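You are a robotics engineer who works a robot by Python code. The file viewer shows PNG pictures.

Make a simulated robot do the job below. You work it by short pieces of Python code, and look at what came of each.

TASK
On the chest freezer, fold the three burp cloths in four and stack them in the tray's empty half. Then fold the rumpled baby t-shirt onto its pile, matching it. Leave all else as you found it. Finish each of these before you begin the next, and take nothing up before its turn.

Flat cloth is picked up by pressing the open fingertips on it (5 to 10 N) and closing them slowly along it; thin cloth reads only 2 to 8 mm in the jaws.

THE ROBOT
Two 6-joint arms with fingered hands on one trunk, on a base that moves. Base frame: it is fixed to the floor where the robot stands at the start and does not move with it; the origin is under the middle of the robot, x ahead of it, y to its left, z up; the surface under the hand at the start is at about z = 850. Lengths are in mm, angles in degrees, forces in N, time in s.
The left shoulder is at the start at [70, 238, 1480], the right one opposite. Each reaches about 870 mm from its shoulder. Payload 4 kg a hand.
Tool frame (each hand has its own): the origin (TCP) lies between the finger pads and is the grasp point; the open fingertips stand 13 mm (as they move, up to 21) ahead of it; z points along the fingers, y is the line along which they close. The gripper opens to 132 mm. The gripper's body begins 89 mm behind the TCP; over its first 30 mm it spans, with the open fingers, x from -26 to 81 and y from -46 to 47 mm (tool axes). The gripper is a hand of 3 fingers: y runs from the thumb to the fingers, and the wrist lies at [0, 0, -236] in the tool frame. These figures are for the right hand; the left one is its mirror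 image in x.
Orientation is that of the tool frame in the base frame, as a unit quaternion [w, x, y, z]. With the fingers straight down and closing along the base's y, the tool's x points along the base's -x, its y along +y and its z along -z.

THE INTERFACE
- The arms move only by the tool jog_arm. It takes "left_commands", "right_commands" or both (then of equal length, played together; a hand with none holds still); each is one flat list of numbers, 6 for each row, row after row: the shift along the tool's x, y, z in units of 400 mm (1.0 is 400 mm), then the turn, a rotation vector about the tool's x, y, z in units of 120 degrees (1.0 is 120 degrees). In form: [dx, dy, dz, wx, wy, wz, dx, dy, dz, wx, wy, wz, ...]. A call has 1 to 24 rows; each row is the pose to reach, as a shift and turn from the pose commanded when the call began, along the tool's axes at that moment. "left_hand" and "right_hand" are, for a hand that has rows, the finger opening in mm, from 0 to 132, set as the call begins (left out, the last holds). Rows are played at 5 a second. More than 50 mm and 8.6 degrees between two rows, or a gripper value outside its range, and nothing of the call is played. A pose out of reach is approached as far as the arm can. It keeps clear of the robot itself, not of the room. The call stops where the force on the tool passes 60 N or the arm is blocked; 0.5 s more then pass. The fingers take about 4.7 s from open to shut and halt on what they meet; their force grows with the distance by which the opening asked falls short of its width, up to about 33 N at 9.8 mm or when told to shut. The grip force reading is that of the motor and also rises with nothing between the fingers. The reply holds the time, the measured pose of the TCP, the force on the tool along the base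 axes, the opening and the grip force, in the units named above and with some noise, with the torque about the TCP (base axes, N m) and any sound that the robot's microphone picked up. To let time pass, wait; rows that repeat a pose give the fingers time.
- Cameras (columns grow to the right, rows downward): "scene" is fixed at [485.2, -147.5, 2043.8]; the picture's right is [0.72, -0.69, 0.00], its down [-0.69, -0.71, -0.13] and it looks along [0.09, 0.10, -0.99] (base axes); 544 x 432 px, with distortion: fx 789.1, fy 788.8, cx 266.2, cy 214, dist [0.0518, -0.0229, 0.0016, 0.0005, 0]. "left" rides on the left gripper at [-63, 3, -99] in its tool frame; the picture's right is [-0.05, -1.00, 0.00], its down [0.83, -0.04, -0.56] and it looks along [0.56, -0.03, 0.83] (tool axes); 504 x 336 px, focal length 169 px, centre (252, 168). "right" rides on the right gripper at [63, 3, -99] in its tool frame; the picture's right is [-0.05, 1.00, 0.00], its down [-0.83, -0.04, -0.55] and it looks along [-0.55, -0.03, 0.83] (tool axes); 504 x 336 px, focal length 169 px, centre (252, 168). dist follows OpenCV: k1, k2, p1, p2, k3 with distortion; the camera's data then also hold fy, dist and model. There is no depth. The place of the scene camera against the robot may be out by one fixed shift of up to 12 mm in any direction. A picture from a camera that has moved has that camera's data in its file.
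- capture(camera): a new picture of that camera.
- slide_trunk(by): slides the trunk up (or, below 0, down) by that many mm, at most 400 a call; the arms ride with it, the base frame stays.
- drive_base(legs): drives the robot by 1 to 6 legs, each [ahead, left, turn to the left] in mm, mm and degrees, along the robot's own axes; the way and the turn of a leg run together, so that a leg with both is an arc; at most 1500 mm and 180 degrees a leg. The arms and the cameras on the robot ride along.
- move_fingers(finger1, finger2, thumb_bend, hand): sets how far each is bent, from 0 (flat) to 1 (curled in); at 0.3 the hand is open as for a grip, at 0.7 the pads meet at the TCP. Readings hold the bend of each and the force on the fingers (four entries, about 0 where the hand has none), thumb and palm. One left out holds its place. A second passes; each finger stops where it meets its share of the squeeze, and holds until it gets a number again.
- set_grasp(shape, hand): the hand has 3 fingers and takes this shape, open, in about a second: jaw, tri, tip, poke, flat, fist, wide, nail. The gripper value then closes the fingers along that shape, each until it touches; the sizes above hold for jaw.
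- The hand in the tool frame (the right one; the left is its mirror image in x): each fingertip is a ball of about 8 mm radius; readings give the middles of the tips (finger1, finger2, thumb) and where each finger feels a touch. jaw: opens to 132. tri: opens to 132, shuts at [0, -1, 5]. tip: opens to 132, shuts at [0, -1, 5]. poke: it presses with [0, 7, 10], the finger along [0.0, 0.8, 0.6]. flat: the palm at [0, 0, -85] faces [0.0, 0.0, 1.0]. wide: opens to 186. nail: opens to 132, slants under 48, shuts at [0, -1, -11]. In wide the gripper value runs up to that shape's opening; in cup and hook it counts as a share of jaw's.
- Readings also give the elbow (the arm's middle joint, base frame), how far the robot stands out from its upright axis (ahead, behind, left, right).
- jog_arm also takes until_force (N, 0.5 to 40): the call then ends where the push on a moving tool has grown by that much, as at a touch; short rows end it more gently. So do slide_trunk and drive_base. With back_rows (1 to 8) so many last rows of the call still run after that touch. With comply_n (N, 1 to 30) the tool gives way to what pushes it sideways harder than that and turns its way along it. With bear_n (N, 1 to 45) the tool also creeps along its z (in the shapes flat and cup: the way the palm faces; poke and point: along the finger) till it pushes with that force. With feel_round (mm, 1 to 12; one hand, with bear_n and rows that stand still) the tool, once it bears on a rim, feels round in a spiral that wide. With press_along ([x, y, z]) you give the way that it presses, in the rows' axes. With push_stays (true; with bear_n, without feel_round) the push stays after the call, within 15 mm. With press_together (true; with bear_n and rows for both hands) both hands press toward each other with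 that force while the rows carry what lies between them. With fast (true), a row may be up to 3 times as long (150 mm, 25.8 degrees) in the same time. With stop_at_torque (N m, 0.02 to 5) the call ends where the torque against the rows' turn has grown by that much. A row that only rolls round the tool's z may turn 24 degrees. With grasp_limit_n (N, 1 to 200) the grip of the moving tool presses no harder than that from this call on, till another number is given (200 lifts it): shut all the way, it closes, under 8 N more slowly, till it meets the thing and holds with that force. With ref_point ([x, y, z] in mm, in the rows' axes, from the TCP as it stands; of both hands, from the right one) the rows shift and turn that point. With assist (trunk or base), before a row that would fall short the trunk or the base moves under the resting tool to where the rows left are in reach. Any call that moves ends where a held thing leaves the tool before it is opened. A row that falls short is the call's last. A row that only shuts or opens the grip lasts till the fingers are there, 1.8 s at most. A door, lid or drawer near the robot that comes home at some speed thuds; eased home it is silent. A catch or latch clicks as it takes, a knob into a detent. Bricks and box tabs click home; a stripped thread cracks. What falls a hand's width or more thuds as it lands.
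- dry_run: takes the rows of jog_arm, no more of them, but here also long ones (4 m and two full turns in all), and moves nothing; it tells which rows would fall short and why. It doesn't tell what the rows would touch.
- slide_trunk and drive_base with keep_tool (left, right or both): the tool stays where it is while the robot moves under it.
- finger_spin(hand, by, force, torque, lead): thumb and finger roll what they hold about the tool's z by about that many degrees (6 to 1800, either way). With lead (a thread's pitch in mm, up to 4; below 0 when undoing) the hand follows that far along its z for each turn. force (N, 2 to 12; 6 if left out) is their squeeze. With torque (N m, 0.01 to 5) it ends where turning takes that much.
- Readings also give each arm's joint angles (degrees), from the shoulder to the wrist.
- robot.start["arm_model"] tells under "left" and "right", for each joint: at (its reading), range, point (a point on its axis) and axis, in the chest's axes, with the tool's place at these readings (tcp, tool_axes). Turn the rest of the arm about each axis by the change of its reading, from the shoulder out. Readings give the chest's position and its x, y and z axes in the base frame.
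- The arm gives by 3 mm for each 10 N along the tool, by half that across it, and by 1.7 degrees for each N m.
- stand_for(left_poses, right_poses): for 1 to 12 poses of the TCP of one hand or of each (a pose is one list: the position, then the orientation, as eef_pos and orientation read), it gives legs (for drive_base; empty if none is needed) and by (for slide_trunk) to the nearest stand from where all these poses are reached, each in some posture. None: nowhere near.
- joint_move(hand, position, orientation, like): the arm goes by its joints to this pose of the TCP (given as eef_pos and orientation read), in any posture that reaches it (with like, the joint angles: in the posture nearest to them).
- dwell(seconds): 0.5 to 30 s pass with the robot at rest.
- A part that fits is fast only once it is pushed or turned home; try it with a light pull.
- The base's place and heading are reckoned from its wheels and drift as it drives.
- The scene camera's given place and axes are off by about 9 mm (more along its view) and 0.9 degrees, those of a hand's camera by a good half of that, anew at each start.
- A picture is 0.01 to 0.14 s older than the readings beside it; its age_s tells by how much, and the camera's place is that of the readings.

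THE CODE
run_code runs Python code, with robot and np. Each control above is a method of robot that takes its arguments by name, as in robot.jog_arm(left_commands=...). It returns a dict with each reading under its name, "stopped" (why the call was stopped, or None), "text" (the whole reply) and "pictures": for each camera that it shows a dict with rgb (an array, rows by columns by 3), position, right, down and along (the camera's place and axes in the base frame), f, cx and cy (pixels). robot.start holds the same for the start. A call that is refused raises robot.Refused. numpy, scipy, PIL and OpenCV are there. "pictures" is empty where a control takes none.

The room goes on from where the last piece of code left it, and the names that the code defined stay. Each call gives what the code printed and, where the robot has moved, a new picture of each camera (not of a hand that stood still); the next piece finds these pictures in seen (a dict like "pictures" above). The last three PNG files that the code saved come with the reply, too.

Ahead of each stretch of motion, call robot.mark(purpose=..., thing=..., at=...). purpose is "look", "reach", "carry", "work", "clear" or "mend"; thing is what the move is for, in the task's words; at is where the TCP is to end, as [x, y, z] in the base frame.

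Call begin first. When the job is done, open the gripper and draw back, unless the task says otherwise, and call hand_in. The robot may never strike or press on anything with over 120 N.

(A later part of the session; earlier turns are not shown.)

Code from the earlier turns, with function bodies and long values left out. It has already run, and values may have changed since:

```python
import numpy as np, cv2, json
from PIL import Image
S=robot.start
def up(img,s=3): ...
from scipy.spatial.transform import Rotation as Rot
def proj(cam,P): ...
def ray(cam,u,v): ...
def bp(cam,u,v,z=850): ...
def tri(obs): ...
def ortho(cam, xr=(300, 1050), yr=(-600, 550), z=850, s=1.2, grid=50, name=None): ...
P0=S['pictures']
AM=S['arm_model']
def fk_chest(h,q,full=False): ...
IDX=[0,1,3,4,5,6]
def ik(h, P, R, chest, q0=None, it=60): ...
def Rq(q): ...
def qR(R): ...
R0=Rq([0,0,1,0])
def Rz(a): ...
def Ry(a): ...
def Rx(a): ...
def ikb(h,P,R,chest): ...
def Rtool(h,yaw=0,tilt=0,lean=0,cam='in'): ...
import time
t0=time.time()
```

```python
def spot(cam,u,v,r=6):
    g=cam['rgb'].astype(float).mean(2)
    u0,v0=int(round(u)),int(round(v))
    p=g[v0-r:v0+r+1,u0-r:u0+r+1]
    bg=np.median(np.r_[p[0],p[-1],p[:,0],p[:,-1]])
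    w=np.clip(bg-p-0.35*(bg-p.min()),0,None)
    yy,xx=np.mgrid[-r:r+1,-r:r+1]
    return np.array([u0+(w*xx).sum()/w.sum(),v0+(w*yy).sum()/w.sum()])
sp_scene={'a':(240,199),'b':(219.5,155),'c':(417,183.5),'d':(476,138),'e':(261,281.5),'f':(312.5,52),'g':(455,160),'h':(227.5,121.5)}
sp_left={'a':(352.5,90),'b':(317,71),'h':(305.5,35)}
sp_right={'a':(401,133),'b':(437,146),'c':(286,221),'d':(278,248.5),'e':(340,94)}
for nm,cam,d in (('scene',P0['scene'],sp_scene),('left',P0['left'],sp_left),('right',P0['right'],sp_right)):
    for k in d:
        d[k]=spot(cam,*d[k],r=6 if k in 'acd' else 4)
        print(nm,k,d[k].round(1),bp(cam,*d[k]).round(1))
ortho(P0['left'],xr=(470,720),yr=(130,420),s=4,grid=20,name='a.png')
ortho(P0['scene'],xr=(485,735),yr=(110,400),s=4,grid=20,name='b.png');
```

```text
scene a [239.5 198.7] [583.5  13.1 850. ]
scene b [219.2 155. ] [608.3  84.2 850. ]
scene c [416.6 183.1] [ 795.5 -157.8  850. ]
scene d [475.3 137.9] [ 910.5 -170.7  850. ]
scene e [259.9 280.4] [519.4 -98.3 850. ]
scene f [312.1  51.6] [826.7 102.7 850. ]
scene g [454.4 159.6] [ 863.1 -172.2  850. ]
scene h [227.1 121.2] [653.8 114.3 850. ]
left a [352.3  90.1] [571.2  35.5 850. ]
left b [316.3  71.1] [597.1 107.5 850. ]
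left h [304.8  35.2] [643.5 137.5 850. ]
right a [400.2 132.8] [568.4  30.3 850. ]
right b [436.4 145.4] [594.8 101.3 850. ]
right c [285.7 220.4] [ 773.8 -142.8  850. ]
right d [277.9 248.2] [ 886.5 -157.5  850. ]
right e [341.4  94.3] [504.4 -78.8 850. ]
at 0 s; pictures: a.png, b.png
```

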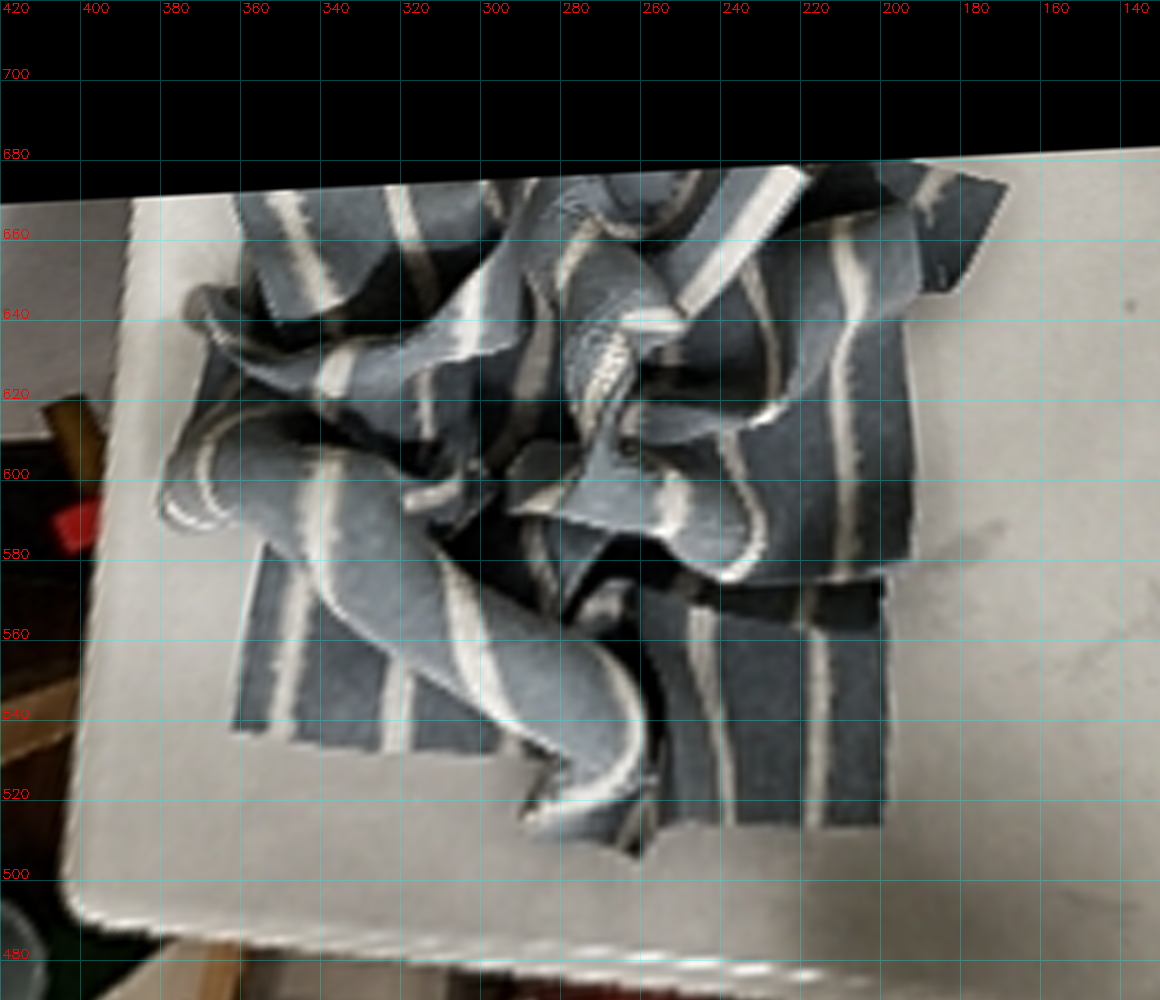

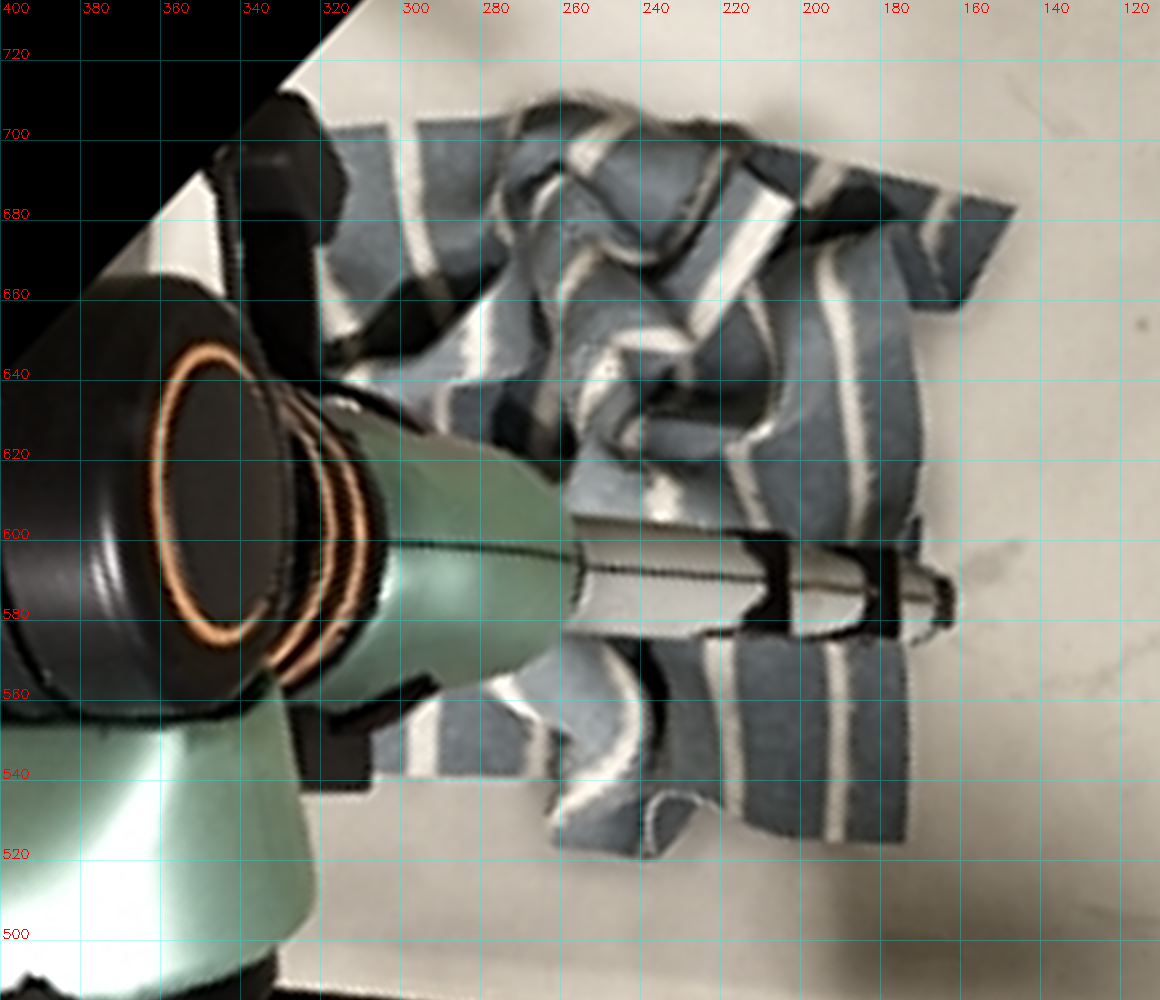

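```python
from scipy.spatial.transform import Slerp
from scipy.interpolate import PchipInterpolator
ST={'last':S}
CAMS=dict(P0)
LOG=[]
def upd(r):
    ST['last']={**ST['last'],**{k:v for k,v in r.items() if k not in('pictures',)}}
    return r
def pose(h):
    L=ST['last']; return np.array(L[h+'_eef_pos'],float),Rq(L[h+'_orientation'])
def chest():
    L=ST['last']; c=L['chest position']; return (c[0],c[1],c[2],L['robot x, y, heading'][2])
def brief(r):
    print('t',r.get('time_s'),'stopped',r.get('stopped'))
    for h in('left','right'):
        if h+'_eef_pos' in r:
            print(' ',h,r[h+'_eef_pos'],'F',r.get(h+'_ft_force'),'w',r.get(h+'_gripper_width'),'gf',r.get(h+'_gripper_force'),'q',r.get(h+'_joint angles'))
def ease(n):
    t=np.arange(1,n+1)/n
    return 0.5*t+0.5*(3*t*t-2*t**3)
def interp(h,wps,n=None,step=35,ang=7,start=None,lin=False):
    # wps: list of (P,R or None); returns list of (P,R)
    P,R=start if start is not None else pose(h)
    Ps=[P];Rs=[R]
    for p,r in wps:
        Ps.append(np.array(p,float));Rs.append(Rs[-1] if r is None else r)
    d=[max(np.linalg.norm(Ps[i+1]-Ps[i])/step,np.degrees(Rot.from_matrix(Rs[i+1]@Rs[i].T).magnitude())/ang,1e-3) for i in range(len(Ps)-1)]
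    s=np.r_[0,np.cumsum(d)]
    if n is None: n=max(1,int(np.ceil(s[-1]*(1.0 if lin else 1.1))))
    u=(np.arange(1,n+1)/n if lin else ease(n))*s[-1]; u=np.minimum(u,s[-1])
    f=PchipInterpolator(s,np.array(Ps)); sl=Slerp(s,Rot.from_matrix(np.array(Rs)))
    return [(f(x),sl(x).as_matrix()) for x in u]
def rows(h,poses,start=None):
    P,R=start if start is not None else pose(h); out=[]
    for p,r in poses:
        out+=list(R.T@(p-P)/400)+list(np.degrees(Rot.from_matrix(R.T@r).as_rotvec())/120)
    return [float(x) for x in out]
def check(h,poses,ch=None,q=None,verbose=True):
    ch=ch or chest(); q=np.array(ST['last'][h+'_joint angles'] if q is None else q,float); worst=(99,None)
    for i,(p,r) in enumerate(poses):
        q,e,m=ik(h,p,r,ch,q)
        if e>1: m=-100-e
        if m<worst[0]: worst=(round(m,1),i,q.round(0))
    if verbose: print(h,'n',len(poses),'worst margin',worst)
    return worst[0]
def go(L=None,R=None,lw=None,rw=None,n=None,step=35,ang=7,hold=0,lin=False,force=False,quiet=False,**kw):
    W={'left':L,'right':R}; W={h:w for h,w in W.items() if w is not None}
    if n is None: n=max(len(interp(h,w,step=step,ang=ang,lin=lin)) for h,w in W.items())
    PP={h:interp(h,w,n,step=step,ang=ang,lin=lin) for h,w in W.items()}
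    for h in PP: PP[h]+= [PP[h][-1]]*hold
    return play(PP,lw,rw,force,quiet,**kw)
def play(PP,lw=None,rw=None,force=False,quiet=False,**kw):
    for h in PP:
        m=check(h,PP[h],verbose=False)
        if m<0 and not force:
            check(h,PP[h]); raise Exception('out of reach')
    n=len(next(iter(PP.values()))); i=0; k=int(np.ceil(n/24)); sz=int(np.ceil(n/k))
    while i<n:
        a={}
        for h in PP: a[h+'_commands']=rows(h,PP[h][i:i+sz])
        if i==0:
            if lw is not None: a['left_hand']=float(lw)
            if rw is not None: a['right_hand']=float(rw)
        r=upd(robot.jog_arm(**a,**kw)); i+=sz
        if r['stopped']: break
    if not quiet: brief(r)
    return r
def snap(*names):
    for c in names:
        r=robot.capture(camera=c); CAMS[c]=r['pictures'][c]; LOG.append((c,CAMS[c],dict(ST['last'])))
    return CAMS[names[0]]
for base in [(94,-20,25),(94,-20,22)]:
  for cz in (1480,1440,1400):
    ch=(base[0]+4,base[1],cz,base[2])
    print(base,cz,'A',[(t,round(ikb('right',(536,219,868),Rtool('right',20,t),ch)[0])) for t in (15,20,25,30)],
      'D',[round(ikb('left',(555,y,868),Rtool('left',-5,0),ch)[0]) for y in (345,300,270)],
      'top',[(round(ikb('right',(600,45,1120),Rtool('right',0,10,l),ch)[0]),round(ikb('left',(600,250,1120),Rtool('left',0,10,l),ch)[0])) for l in (0,15,30)],
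      'far',[(round(ikb('right',(x,45,875),Rtool('right',0,10,0),ch)[0]),round(ikb('left',(x,250,875),Rtool('left',0,10,0),ch)[0])) for x in (500,600,660)])
```

```text
(94, -20, 25) 1480 A [(15, 1), (20, 3), (25, 5), (30, 7)] D [14, 10, 7] top [(-7, 2), (1, 0), (-13, 0)] far [(8, 9), (17, -128), (21, -174)]
(94, -20, 25) 1440 A [(15, -1), (20, 1), (25, 3), (30, 5)] D [13, 8, 5] top [(-13, -3), (0, 0), (-17, -2)] far [(6, 7), (16, -101), (20, -146)]
(94, -20, 25) 1400 A [(15, -3), (20, -1), (25, 1), (30, 4)] D [12, 7, 4] top [(-20, -8), (-5, -1), (-22, -3)] far [(4, 6), (15, 6), (20, -136)]
(94, -20, 22) 1480 A [(15, 0), (20, 1), (25, 3), (30, 5)] D [16, 12, 9] top [(-6, 1), (-4, 4), (-18, 4)] far [(6, 11), (14, -113), (18, -162)]
(94, -20, 22) 1440 A [(15, -3), (20, -1), (25, 1), (30, 3)] D [16, 11, 8] top [(-12, -5), (-6, 3), (-23, 3)] far [(3, 10), (13, 10), (17, -139)]
(94, -20, 22) 1400 A [(15, -5), (20, -3), (25, -1), (30, 1)] D [15, 10, 6] top [(-18, -10), (-7, -3), (-28, 2)] far [(0, 9), (12, 9), (17, -126)]
at 0 s; pictures: none, as the robot has not moved
```

```python
def rel_now(P,R,base):
    # pose that, after the base has gone to 'base', ends at P,R
    b0=ST['last']['robot x, y, heading']; d=b0[2]-base[2]
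    p=np.array(P,float)-np.array([base[0],base[1],0]); p=Rz(d)@p+np.array([b0[0],b0[1],0])
    return p,Rz(d)@R
def drive(x,y,hd,**kw):
    b=ST['last']['robot x, y, heading']; th=hd-b[2]
    v=Rz(-(b[2]+th/2))@np.array([x-b[0],y-b[1],0]); t=np.radians(th)
    if abs(t)>1e-3: v=v/(np.sin(t/2)/(t/2))
    r=upd(robot.drive_base(legs=[[float(v[0]),float(v[1]),float(th)]],**kw)); brief(r); print(r['robot x, y, heading'],r['chest position']); return r
B1=(94,-20,25)
RA=Rtool('right',18,24); PA=np.array([536,219,868.])-85*RA[:,2]
RD=Rtool('left',0,5); PD=np.array([555,345,975.])
robot.mark(purpose='reach',thing='blue burp cloth',at=PA.tolist())
r=go(L=[rel_now(PD,RD,B1)],R=[rel_now(PA,RA,B1)],lw=28,rw=28)
print(r['left_fingertips'],r['right_fingertips'])
r=drive(*B1)
print(r['text'])
```

```text
t 3.0 stopped None
  left [561.4, 179.5, 1031.6] F [-0.3, 0.2, -0.3] w 27.2 gf 0.1 q [28.0, -6.5, 0.0, 77.7, -3.2, -105.4, 38.8]
  right [508.4, -125.4, 984.7] F [0.3, 0.2, 0.0] w 27.0 gf 0.1 q [20.0, -10.1, 0.0, 79.8, 0.7, -103.2, -48.1]
[[-11.4, 22.7, 4.5], [12.3, 22.4, 4.7], [0.5, -22.8, 4.4]] [[11.8, 22.5, 4.8], [-11.5, 22.3, 4.9], [0.2, -23.3, 3.9]]
t 5.3 stopped None
  left [528.5, 374.3, 1031.5] F [-0.1, 0.2, 0.3] w 27.2 gf 0.1 q [28.0, -6.6, 0.0, 77.6, -3.3, -105.4, 38.8]
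  right [606.7, 75.0, 984.6] F [-0.5, 0.4, 0.3] w 27.0 gf 0.0 q [19.9, -10.1, 0.0, 79.8, 0.7, -103.2, -48.1]
[92.5, -21.6, 24.7] [96.1, -20.2, 1479.6]
time_s: 5.3
left_eef_pos: [528.5, 374.3, 1031.5]
left_orientation: [0.014, 0.249, 0.968, -0.017]
left_ft_force: [-0.1, 0.2, 0.3]
left_torque: [-0.04, -0.02, 0.0]
left_gripper_width: 27.2
left_gripper_force: 0.1
left_shape: jaw
left_bend: [0.62, 0.62, 0.62]
left_finger forces: [0.0, 0.0, 0.1, 0.1, 0.1, 0.0]
left_fingertips: [[-11.4, 22.7, 4.5], [12.3, 22.4, 4.7], [0.5, -22.8, 4.4]]
left_joint angles: [28.0, -6.6, 0.0, 77.6, -3.3, -105.4, 38.8]
left_elbow: [232.0, 263.0, 1213.0]
right_eef_pos: [606.7, 75.0, 984.6]
right_orientation: [-0.075, 0.116, 0.989, 0.056]
right_ft_force: [-0.5, 0.4, 0.3]
right_torque: [-0.06, -0.09, 0.01]
right_gripper_width: 27.0
right_gripper_force: 0.0
right_shape: jaw
right_bend: [0.62, 0.62, 0.62]
right_finger forces: [0.1, 0.1, 0.0, 0.1, 0.0, 0.2]
right_fingertips: [[11.8, 22.5, 4.8], [-11.5, 22.3, 4.9], [0.2, -23.3, 3.9]]
right_joint angles: [19.9, -10.1, 0.0, 79.8, 0.7, -103.2, -48.1]
right_elbow: [354.0, -102.0, 1194.0]
trunk travel left (down, up): [-926.0, 14.0]
robot x, y, heading: [92.5, -21.6, 24.7]
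stands out: [620.0, 250.0, 300.0, 300.0]
chest position: [96.1, -20.2, 1479.6]
chest axes: [[0.9095, 0.4156, -0.0032], [-0.4156, 0.9096, 0.0], [0.0029, 0.0014, 1.0]]
at 5 s; pictures: scene, right, left
```

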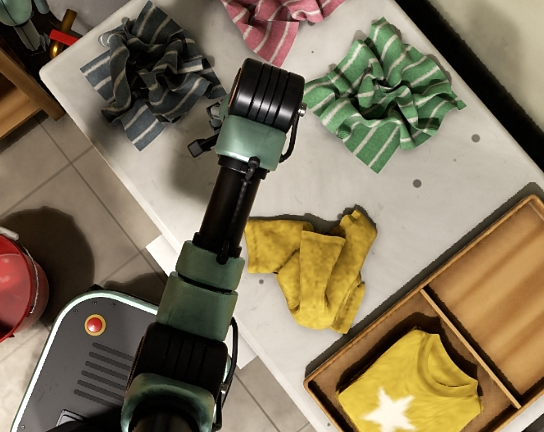

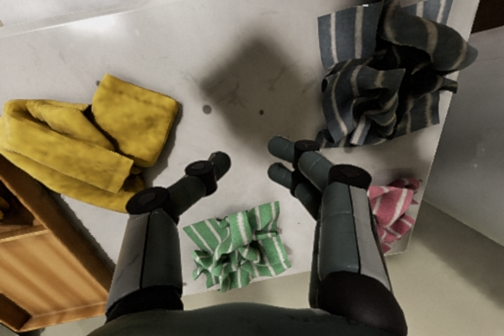

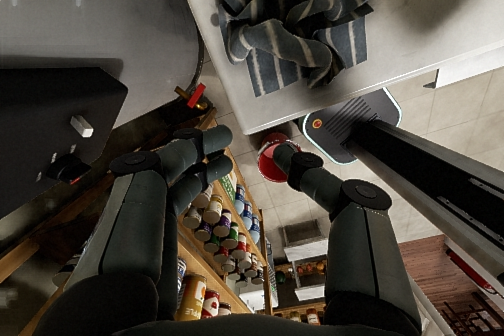

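```python
P1=dict(seen)
for c in P1: LOG.append((c,P1[c],dict(ST['last'])))
print('box',tri([(P0['left'],45,31),(P1['left'],128,90)]))
print('valve',tri([(P0['left'],142,67),(P1['left'],196,96)]))
pl=interp('left',[(PD,RD)],14); pr=interp('right',[(PA,RA)],14)
check('left',pl);check('right',pr)
d=robot.dry_run(left_commands=rows('left',pl),right_commands=rows('right',pr)); print(d['text'])
Image.fromarray(up(P1['scene']['rgb'],3)).save('a.png')
```

```text
box (array([627.68611108, 517.95128061, 865.18697854]), [0.5915343005185303, 0.5915343005184095])
valve (array([575.30739069, 493.93244001, 682.20073317]), [0.24437767650814152, 0.2443776765080635])
left n 14 worst margin (10.7, 0, array([  29.,   -7.,    0.,   75.,   -3., -104.,   36.]))
right n 14 worst margin (4.2, 13, array([ 14., -19.,   0.,  74.,   5., -84.,  11.]))
right hand would fall short: row 1, 2, 3, 4, 5, 6, 7, 8, 9, 10, 11, 12, 13, 14 (row 1: the arm would meet the robot's body; short by 4.0 mm and 2.0 degrees; no clear posture reaches the last pose from here; it does with the base 0.0 mm ahead and 100.0 to the left; it does with the tool turned by [29.0, 9.0, 0.0] degrees about the base axes; with assist the robot looks for a place from which the rows are in reach)
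left fingertips at the last pose, as now bent (base frame): [[577.0, 332.0, 971.0], [577.0, 356.0, 969.0], [532.0, 344.0, 971.0]]
right fingertips at the last pose, as now bent (base frame): [[563.0, 205.0, 947.0], [569.0, 184.0, 937.0], [523.0, 180.0, 943.0]]
at 5 s; pictures: scene, a.png
```

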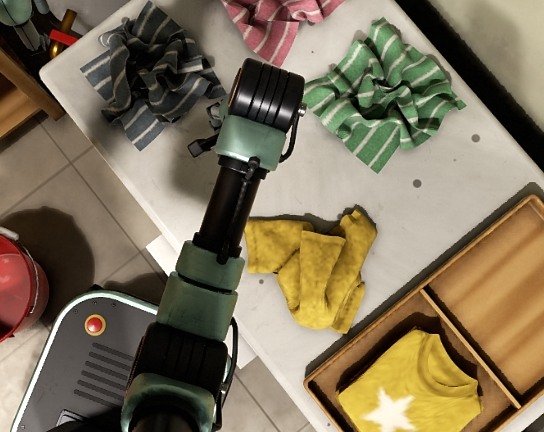

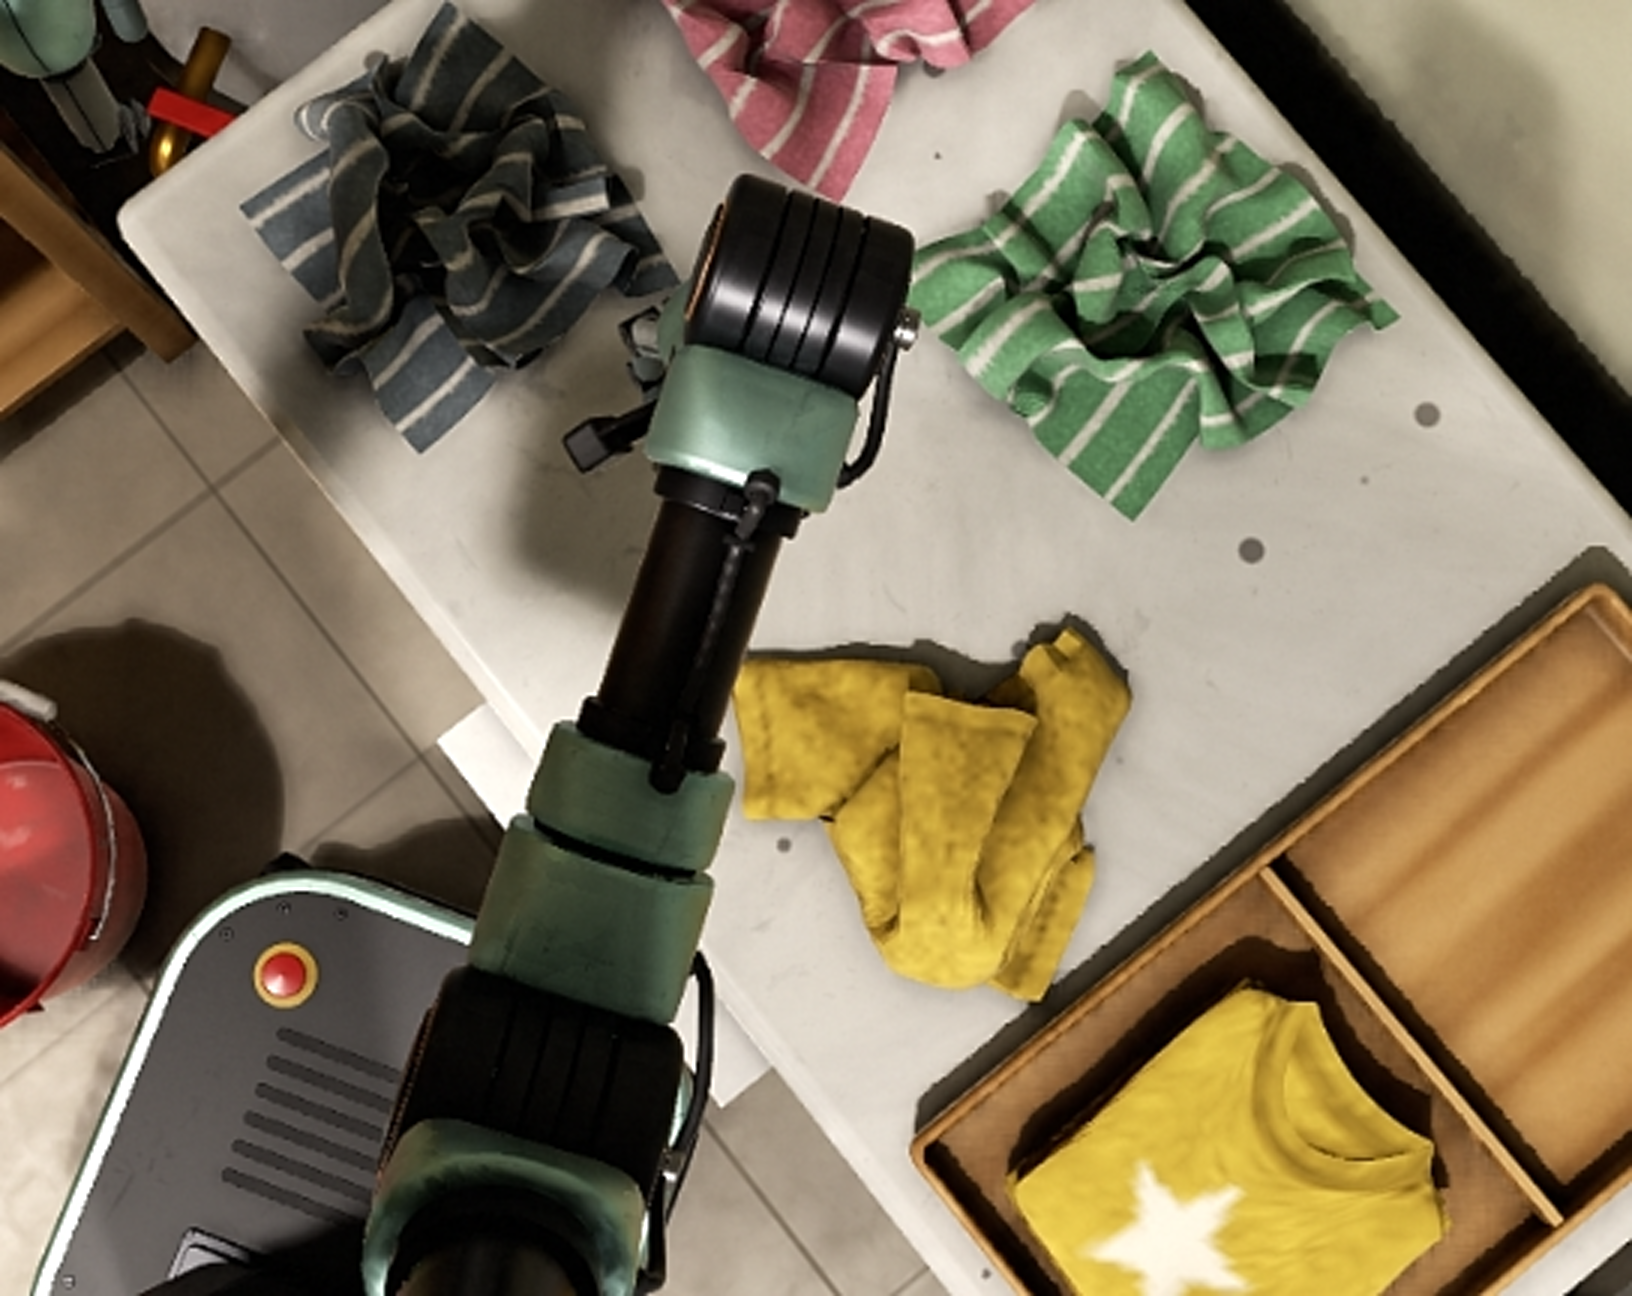

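```python
def fkb(h,q,ch=None):
    ch=ch or chest(); p,r=fk_chest(h,q); Rc=Rz(ch[3]); return Rc@p+np.array(ch[:3]),Rc@r
def dry(PP):
    a={h+'_commands':rows(h,PP[h]) for h in PP}
    return robot.dry_run(**a)
qc=np.array(ST['last']['right_joint angles'])
print(fkb('right',qc)[0],ST['last']['right_eef_pos'])
d=dry({'right':[fkb('right',qc+np.array([0,3,0,0,0,0,0]))]}); print(d.keys(), d['text'])
t0=time.time()
for q0 in (0,10,20,30,40,50,60,75):
    res=None
    for q1 in (-6,-8,-10,-12,-14,-16,-19,-22):
        q=np.array([q0,q1,0,60,0,-70,-48.]); qa=q.copy(); qa[1]=0
        d=dry({'right':[fkb('right',qa),fkb('right',q)]})
        if 'fall short' in d['text'].split('\n')[0] and 'would fall short' in d['text']:
            res=(q1,d['text'][:130]);break
    print(q0,res)
print(time.time()-t0)
```

```text
[605.21313681  75.65392191 987.58554747] [606.7, 75.0, 984.6]
dict_keys(['stopped', 'text', 'every row is in reach', 'right fingertips at the last pose, as now bent (base frame)', 'pictures']) every row is in reach
right fingertips at the last pose, as now bent (base frame): [[613.0, 71.0, 982.0], [636.0, 65.0, 979.0], [613.0, 25.0, 979.0]]
0 (-12, "right hand would fall short: row 2 (row 2: the arm would meet the robot's body; short by 28.0 mm and 2.0 degrees; no clear posture")
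10 (-10, "right hand would fall short: row 2 (row 2: the arm would meet the robot's body; short by 5.0 mm and 0.0 degrees; no clear posture ")
20 (-12, "right hand would fall short: row 2 (row 2: the arm would meet the robot's body; short by 30.0 mm and 2.0 degrees; no clear posture")
30 (-14, "right hand would fall short: row 2 (row 2: the arm would meet the robot's body; short by 15.0 mm and 1.0 degrees; no clear posture")
40 (-19, "right hand would fall short: row 2 (row 2: the arm would meet the robot's body; short by 46.0 mm and 4.0 degrees; the last pose is")
50 (-19, "right hand would fall short: row 2 (row 2: the arm would meet the robot's body; short by 9.0 mm and 1.0 degrees; the last pose is ")
60 (-22, "right hand would fall short: row 2 (row 2: the arm would meet the robot's body; short by 23.0 mm and 2.0 degrees; the last pose is")
75 None
3.1126434803009033
at 5 s; pictures: scene
```

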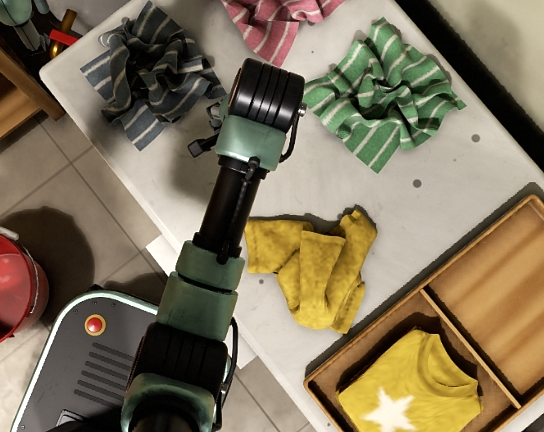

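```python
def q1lim(q0): return np.interp(q0,[0,10,20,30,40,50,60,75],[-10,-9.6,-10,-12.8,-15.3,-18,-20,-23])
def margin(h,q):
    lim=np.array(AM[h]['range']).copy(); lim[1,0]=q1lim(q[0])
    return float(np.minimum(q-lim[:,0],lim[:,1]-q)[IDX].min())
_ik=ik if '_ik' not in globals() else _ik
def ik(h,P,R,chest,q0=None,it=60):
    q,e,m=_ik(h,P,R,chest,q0,it); return q,e,margin(h,q)
def ikb(h,P,R,chest):
    best=None
    for q7 in (0,120,-120):
        q,e,m=ik(h,P,R,chest,np.array([30,0,0,70,0,-90,q7],float),it=30)
        q[6]=(q[6]+180)%360-180; m=margin(h,q)
        sc=m if e<1 else -100-e
        if best is None or sc>best[0]: best=(sc,q)
        if e<1 or e>20: break
    return best
for cz,z in ((1480,863),(1400,863),(1330,863),(1260,863),(1480,1100),(1400,1100)):
    print('chest z',cz,'tcp z',z,' right hand: min tilt by (x rows, y cols)',list(range(-200,101,50)))
    for x in range(450,701,50):
        row=[]
        for y in range(-200,101,50):
            ok=None
            for t in range(0,66,5):
                s=ikb('right',(x,y,z),Rtool('right',0,t),(4,0,cz,0))[0]
                if s>0.5: ok=t;break
                if s<-160: break
            row.append(ok)
        print(x,row)
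```

```text
chest z 1480 tcp z 863  right hand: min tilt by (x rows, y cols) [-200, -150, -100, -50, 0, 50, 100]
450 [0, 5, 20, 30, 45, 55, None]
500 [0, 5, 15, 25, 35, 45, None]
550 [0, 0, 0, 10, None, None, None]
600 [None, None, None, None, None, None, None]
650 [None, None, None, None, None, None, None]
700 [None, None, None, None, None, None, None]
chest z 1400 tcp z 863  right hand: min tilt by (x rows, y cols) [-200, -150, -100, -50, 0, 50, 100]
450 [0, 10, 20, 35, 50, 65, None]
500 [0, 10, 20, 30, 45, 60, None]
550 [0, 0, 10, 25, 35, 45, 50]
600 [0, 0, 0, 0, 15, None, None]
650 [None, None, None, None, None, None, None]
700 [None, None, None, None, None, None, None]
chest z 1330 tcp z 863  right hand: min tilt by (x rows, y cols) [-200, -150, -100, -50, 0, 50, 100]
450 [0, 15, 25, 40, 50, None, None]
500 [0, 10, 20, 35, 50, 65, None]
550 [0, 5, 15, 30, 40, 55, 65]
600 [0, 0, 5, 15, 25, 40, 45]
650 [0, 0, 0, 20, None, None, None]
700 [None, None, None, None, None, None, None]
chest z 1260 tcp z 863  right hand: min tilt by (x rows, y cols) [-200, -150, -100, -50, 0, 50, 100]
450 [25, 30, 30, 40, 55, None, None]
500 [20, 25, 25, 35, 50, None, None]
550 [0, 5, 15, 30, 45, 60, None]
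600 [0, 0, 5, 20, 30, 45, 60]
650 [0, 0, 0, 0, 10, 25, None]
700 [None, None, None, None, None, None, None]
chest z 1480 tcp z 1100  right hand: min tilt by (x rows, y cols) [-200, -150, -100, -50, 0, 50, 100]
450 [30, 30, 35, 40, 55, None, None]
500 [25, 30, 30, 35, 50, None, None]
550 [20, 20, 15, 30, 45, 60, None]
600 [0, 0, 5, 20, 30, 45, 60]
650 [0, 0, 0, 0, 5, 20, None]
700 [None, None, None, None, None, None, None]
chest z 1400 tcp z 1100  right hand: min tilt by (x rows, y cols) [-200, -150, -100, -50, 0, 50, 100]
450 [35, 40, 45, 50, 60, None, None]
500 [40, 40, 45, 45, 55, None, None]
550 [40, 40, 40, 40, 45, 65, None]
600 [30, 30, 30, 25, 30, 45, 65]
650 [0, 0, 0, 0, 15, 25, 40]
700 [0, 0, 15, None, None, None, None]
at 5 s; pictures: none, as the robot has not moved
```

```python
def mintilt(h,P,yaw,ch,lean=0):
    for t in range(0,61,3):
        s=ikb(h,P,Rtool(h,yaw,t,lean),ch)[0]
        if s>1.0: return t
        if s<-160: return None
for base in [(45,-85,30),(45,-85,33),(30,-90,33),(60,-105,36),(20,-75,30)]:
    clr=np.array([65-base[0],378-base[1]])@np.array([-np.sin(np.radians(base[2])),np.cos(np.radians(base[2]))])-333
    print(base,round(clr),[(cz,mintilt('right',(536,219,863),25,(base[0]+3,base[1]+2,cz,base[2])),mintilt('right',(536,205,920),25,(base[0]+3,base[1]+2,cz,base[2]))) for cz in (1460,1440,1420,1400,1380)])
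ortho(P1['right'],xr=(470,720),yr=(130,420),s=4,grid=20,name='a.png')
ortho(P1['left'],xr=(470,720),yr=(130,420),s=4,grid=20,name='b.png');
```

```text
(45, -85, 30) 58 [(1460, None, 33), (1440, 18, 36), (1420, 30, 39), (1400, 33, 39), (1380, 36, 42)]
(45, -85, 33) 44 [(1460, 21, 27), (1440, 21, 30), (1420, 27, 33), (1400, 30, 33), (1380, 33, 36)]
(30, -90, 33) 40 [(1460, None, 21), (1440, 21, 24), (1420, 9, 27), (1400, 24, 27), (1380, 27, 30)]
(60, -105, 36) 55 [(1460, 15, 30), (1440, 24, 33), (1420, 27, 33), (1400, 30, 36), (1380, 33, 36)]
(20, -75, 30) 37 [(1460, None, 24), (1440, None, 27), (1420, 15, 27), (1400, 24, 30), (1380, 27, 30)]
at 5 s; pictures: a.png, b.png
```

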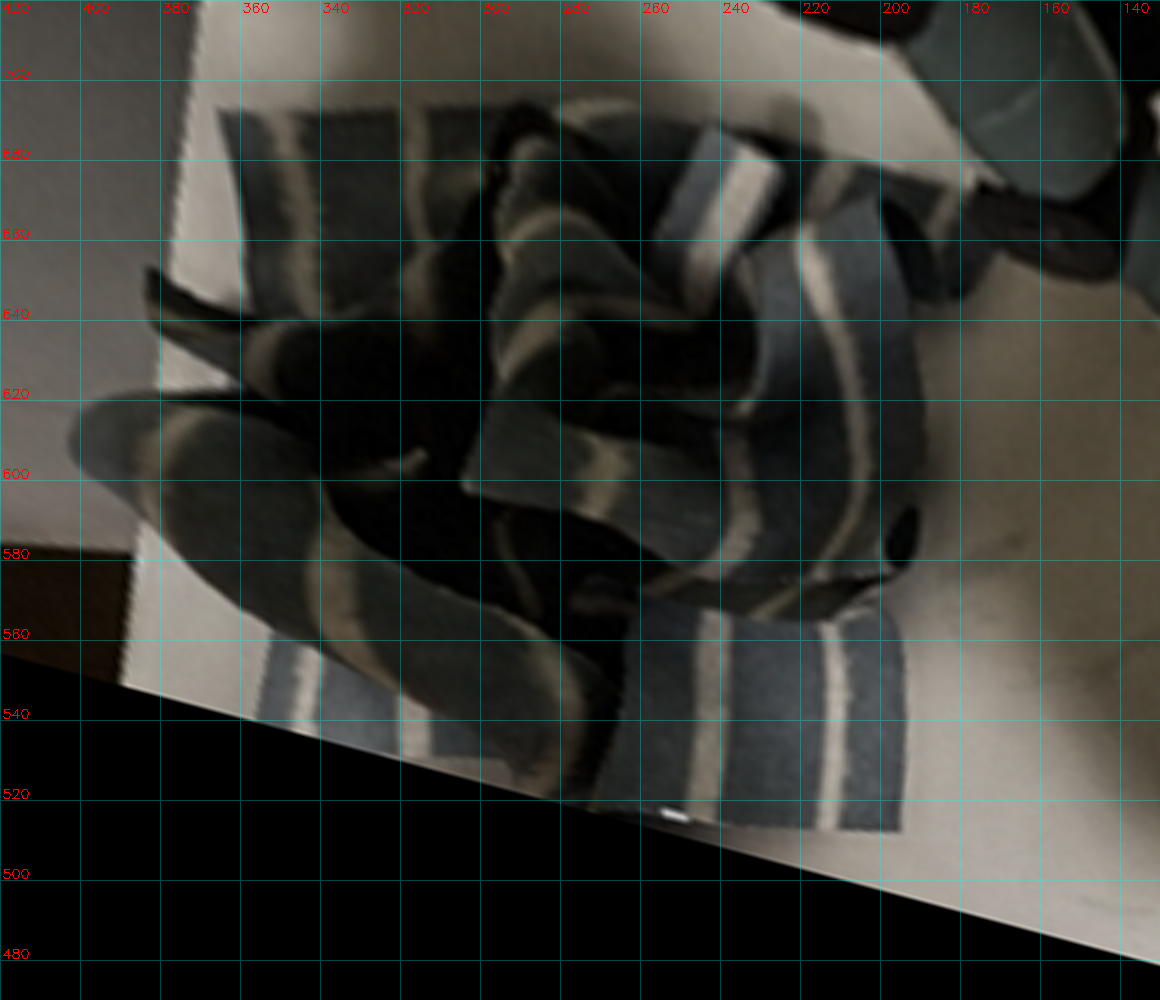

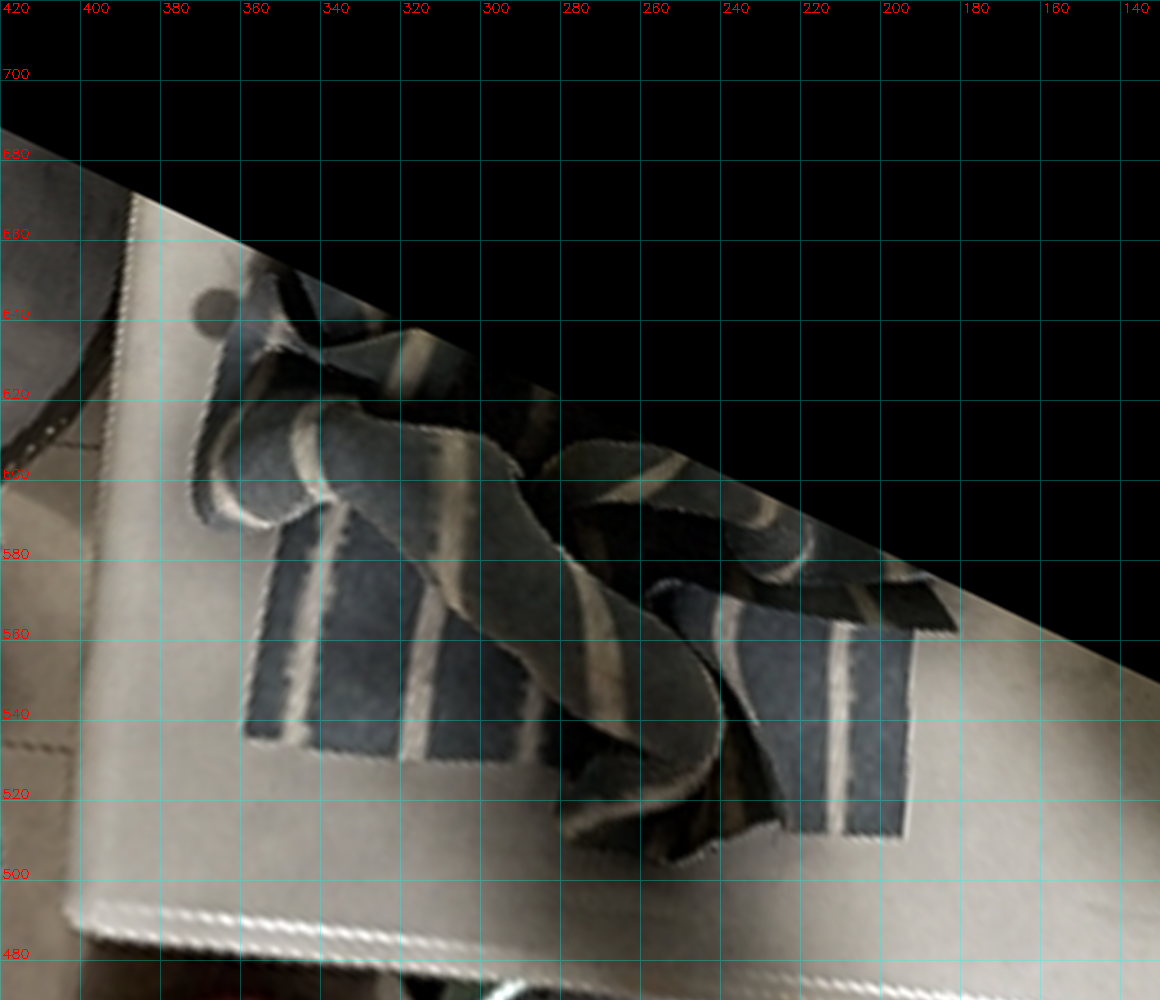

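```python
def play(PP,lw=None,rw=None,force=False,quiet=False,**kw):
    n=len(next(iter(PP.values()))); i=0; k=int(np.ceil(n/24)); sz=int(np.ceil(n/k))
    if not force:
        sub=np.unique(np.linspace(0,n-1,min(n,24)).round().astype(int))
        d=dry({h:[PP[h][j] for j in sub] for h in PP})
        if 'every row is in reach' not in d['text']:
            for h in PP: check(h,PP[h])
            raise Exception(d['text'])
    while i<n:
        a={}
        for h in PP: a[h+'_commands']=rows(h,PP[h][i:i+sz])
        if i==0:
            if lw is not None: a['left_hand']=float(lw)
            if rw is not None: a['right_hand']=float(rw)
        r=upd(robot.jog_arm(**a,**kw)); i+=sz
        ST['text']=r['text']
        extra=[l for l in r['text'].split('\n') if not l.startswith(('time_s','left_','right_','trunk travel','robot x','stands out','chest '))]
        if extra and not quiet: print('NOTE',extra)
        if r['stopped']: break
        err=max(np.linalg.norm(pose(h)[0]-PP[h][min(i,n)-1][0]) for h in PP)
        if err>8 and 'bear_n' not in kw: print('FELL SHORT',err,extra); break
    if not quiet: brief(r)
    return r
def trunk(z=None,by=None,**kw):
    if by is None: by=z-chest()[2]
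    r=upd(robot.slide_trunk(by=float(by),**kw)); print('chest',r['chest position'],r['stopped']); return r
def rel(P):
    c=chest(); return Rz(-c[3])@(np.array(P,float)-np.array([c[0],c[1],0]))
def unrel(P):
    c=chest(); return Rz(c[3])@np.array(P,float)+np.array([c[0],c[1],0])
robot.mark(purpose='reach',thing='blue burp cloth',at=[535,212,900])
drive(32,-90,33)
trunk(1430)
print(pose('left')[0],pose('right')[0])
for t in (21,24,27,30):
  for ln in (0,7):
    RA=Rtool('right',20,t,ln)
    print(t,ln,[round(ikb('right',P,RA,chest())[0],1) for P in [(534,214,863),(534,205,895),(534,200,910)]])
```

```text
t 7.0 stopped None
  left [405.1, 362.3, 1032.4] F [-0.2, 0.1, -0.5] w 27.2 gf 0.0 q [28.1, -6.6, 0.0, 77.3, -3.3, -105.2, 38.8]
  right [524.5, 77.5, 985.3] F [0.3, 0.5, -0.2] w 27.0 gf 0.1 q [20.1, -10.1, 0.0, 79.5, 0.8, -103.1, -48.1]
[30.7, -89.8, 32.8] [31.5, -90.1, 1479.7]
chest [33.4, -88.0, 1430.0] None
[406.2 363.6 982.5] [525.4  78.6 936.1]
21 0 [1.1, -0.6, -1.1]
21 7 [-2.5, -4.1, -4.6]
24 0 [1.9, 0.3, -0.2]
24 7 [-1.6, -3.1, -3.5]
27 0 [2.7, 1.2, 0.7]
27 7 [-0.6, -2.0, -2.4]
30 0 [3.5, 2.2, 1.7]
30 7 [0.4, -0.8, -1.2]
at 8 s; pictures: scene, right, left
```

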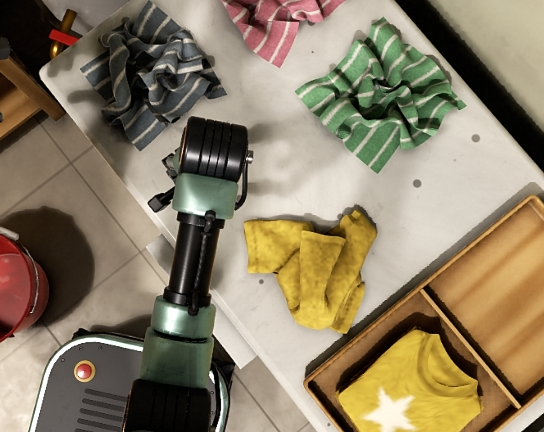

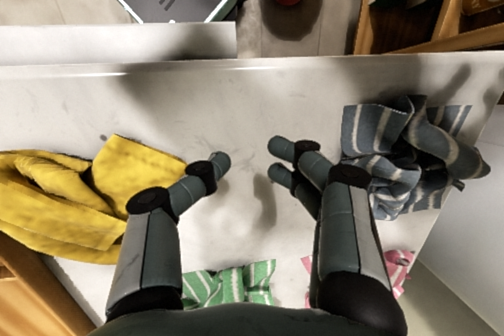

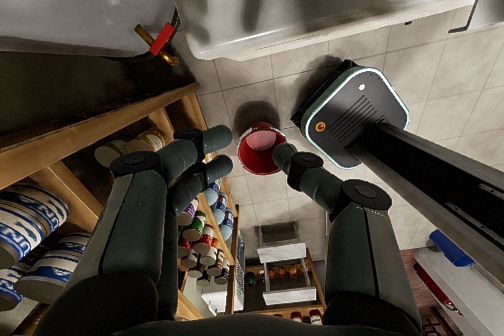

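```python
def keep():
    for c in seen:
        if not any(seen[c]['rgb'] is l[1]['rgb'] for l in LOG): LOG.append((c,seen[c],dict(ST['last'])))
        CAMS[c]=seen[c]
keep()
def tips(P,R,w):
    T=np.array([[11.8,w/2+9,4.7],[-11.8,w/2+9,4.7],[0,-w/2-9.5,4.1]])
    return np.array(P)+T@R.T
print([bp(CAMS['right'],u,v).round(1) for u,v in [(345,105),(471,104),(341,152)]])
for yaw in (20,30,40):
  for t in (24,27,30):
    for ln in (0,4,7):
        RA=Rtool('right',yaw,t,ln)
        print(yaw,t,ln,[round(ikb('right',P,RA,chest())[0],1) for P in [(534,212,863),(534,203,890)]],(tips((0,0,0),RA,27)[:,2]).round(1))
ortho(CAMS['right'],xr=(470,720),yr=(130,420),s=4,grid=20,name='a.png');
```

```text
[array([510.3, 195.8, 850. ]), array([534.4, 353.2, 850. ]), array([566.9, 195. , 850. ])]
20 24 0 [1.8, 0.5] [ 0.5 -9.1 -3.7]
20 24 4 [-0.2, -1.4] [ 2.1 -7.5 -5.3]
20 24 7 [-1.6, -2.8] [ 3.2 -6.3 -6.5]
20 27 0 [2.7, 1.4] [ 1.2 -9.5 -3.7]
20 27 4 [0.8, -0.4] [ 2.7 -8.  -5.2]
20 27 7 [-0.6, -1.7] [ 3.9 -6.7 -6.4]
20 30 0 [3.5, 2.4] [  1.8 -10.   -3.6]
20 30 4 [1.7, 0.7] [ 3.4 -8.4 -5.1]
20 30 7 [0.4, -0.6] [ 4.6 -7.2 -6.3]
30 24 0 [4.6, 2.6] [ 0.5 -9.1 -3.7]
30 24 4 [2.2, 0.8] [ 2.1 -7.5 -5.3]
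30 24 7 [0.8, -0.4] [ 3.2 -6.3 -6.5]
30 27 0 [5.6, 3.7] [ 1.2 -9.5 -3.7]
30 27 4 [3.3, 2.0] [ 2.7 -8.  -5.2]
30 27 7 [2.0, 0.9] [ 3.9 -6.7 -6.4]
30 30 0 [6.8, 4.8] [  1.8 -10.   -3.6]
30 30 4 [4.5, 3.2] [ 3.4 -8.4 -5.1]
30 30 7 [3.2, 2.1] [ 4.6 -7.2 -6.3]
40 24 0 [-109.3, 4.8] [ 0.5 -9.1 -3.7]
40 24 4 [5.1, 2.9] [ 2.1 -7.5 -5.3]
40 24 7 [3.3, 1.8] [ 3.2 -6.3 -6.5]
40 27 0 [-110.9, 6.1] [ 1.2 -9.5 -3.7]
40 27 4 [6.9, 4.3] [ 2.7 -8.  -5.2]
40 27 7 [4.7, 3.2] [ 3.9 -6.7 -6.4]
40 30 0 [-113.5, 7.5] [  1.8 -10.   -3.6]
40 30 4 [-101.4, 5.6] [ 3.4 -8.4 -5.1]
40 30 7 [6.3, 4.6] [ 4.6 -7.2 -6.3]
at 8 s; pictures: a.png
```

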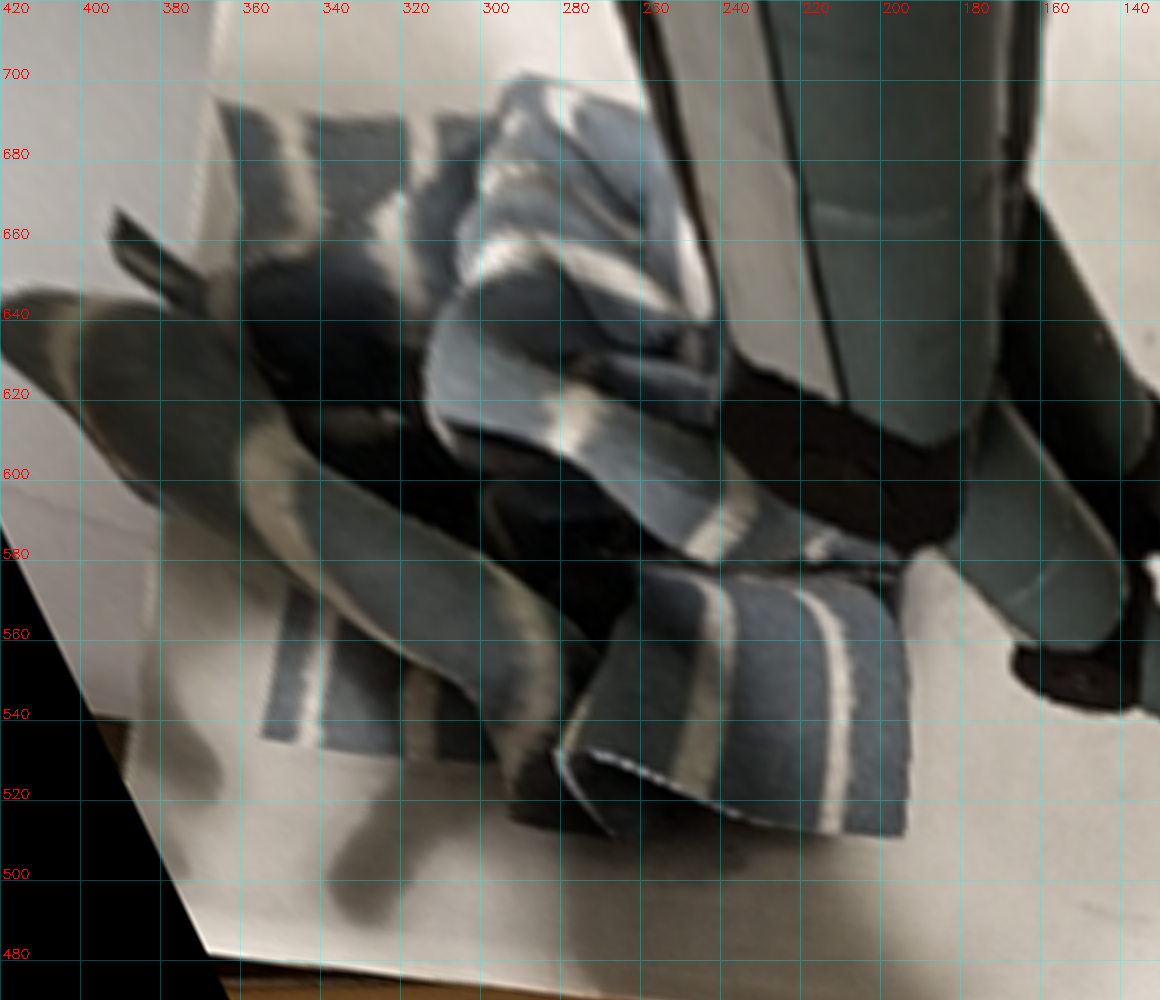

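```python
RA=Rtool('right',36,22,6); PA=np.array([534,212,863.])
print(tips(PA,RA,27).round(1),ikb('right',PA,RA,chest()))
PLs=unrel((590,200,960)); RLs=Rtool('left',13,5)
r=go(L=[(PLs,RLs)],R=[(PA-30*RA[:,2],RA)])
```

```text
[[544.6 235.4 865.4]
 [558.2 218.3 856.6]
 [514.9 200.  856.8]] (1.869301632453178, array([ 36.50697146, -12.55744123,   0.        ,  36.13410004,
        12.55785684, -66.63636747,  -1.74306076]))
NOTE ["left joints allow a turn about the tool's z of: [150.0, -190.0]", "right joints allow a turn about the tool's z of: [170.0, -170.0]"]
t 11.0 stopped None
  left [421.0, 399.4, 959.1] F [-0.4, -0.1, 0.1] w 27.2 gf 0.1 q [35.4, -2.0, 0.0, 61.8, 3.2, -98.9, -18.1]
  right [537.8, 201.3, 890.2] F [0.2, 0.3, 0.1] w 27.0 gf 0.0 q [31.2, -12.6, 0.0, 51.0, 11.6, -76.1, -0.7]
at 11 s; pictures: scene, right, left
```

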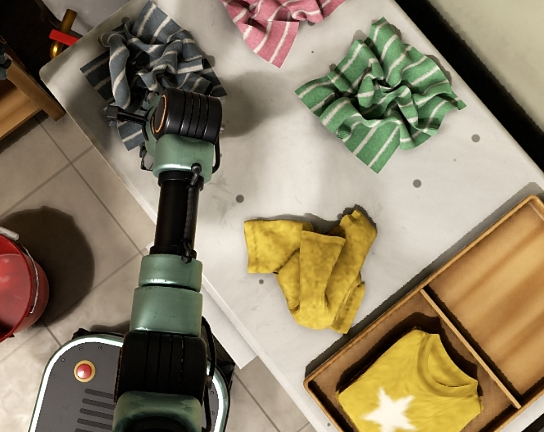

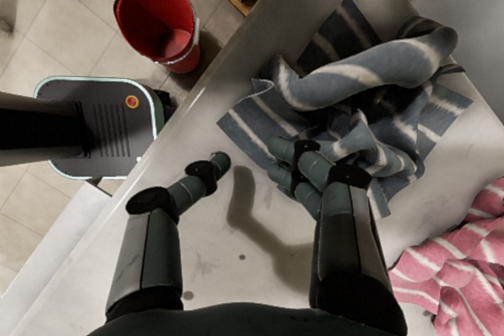

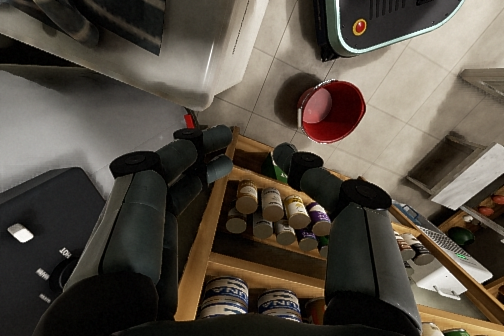

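```python
keep()
def overlay(cam,pts,name='a.png',s=3,crop=None,col=(255,0,0)):
    im=up(cam['rgb'],s).copy()
    for p in pts:
        u,v=proj(cam,p); cv2.circle(im,(int((u+.5)*s),int((v+.5)*s)),4,col,-1)
    if crop: im=im[crop[1]*s:crop[3]*s,crop[0]*s:crop[2]*s]
    Image.fromarray(im).save(name)
T=tips(PA,RA,27); T[:,2]=851
Pc,Rc=pose('right')
overlay(CAMS['right'],list(T)+list(tips(Pc,Rc,27)),s=5,crop=(150,40,400,230))
print(bp(CAMS['right'],216.5,123.5), tri([(CAMS['right'],216.5,123.5),(LOG[-6][1] if False else P0['left'],260,117.5)]))
```

```text
[497.53774366 211.23150035 850.        ] (array([491.3624093 , 201.46868008, 785.19636857]), [9.250703724629366, 9.25070372462941])
at 11 s; pictures: a.png
```

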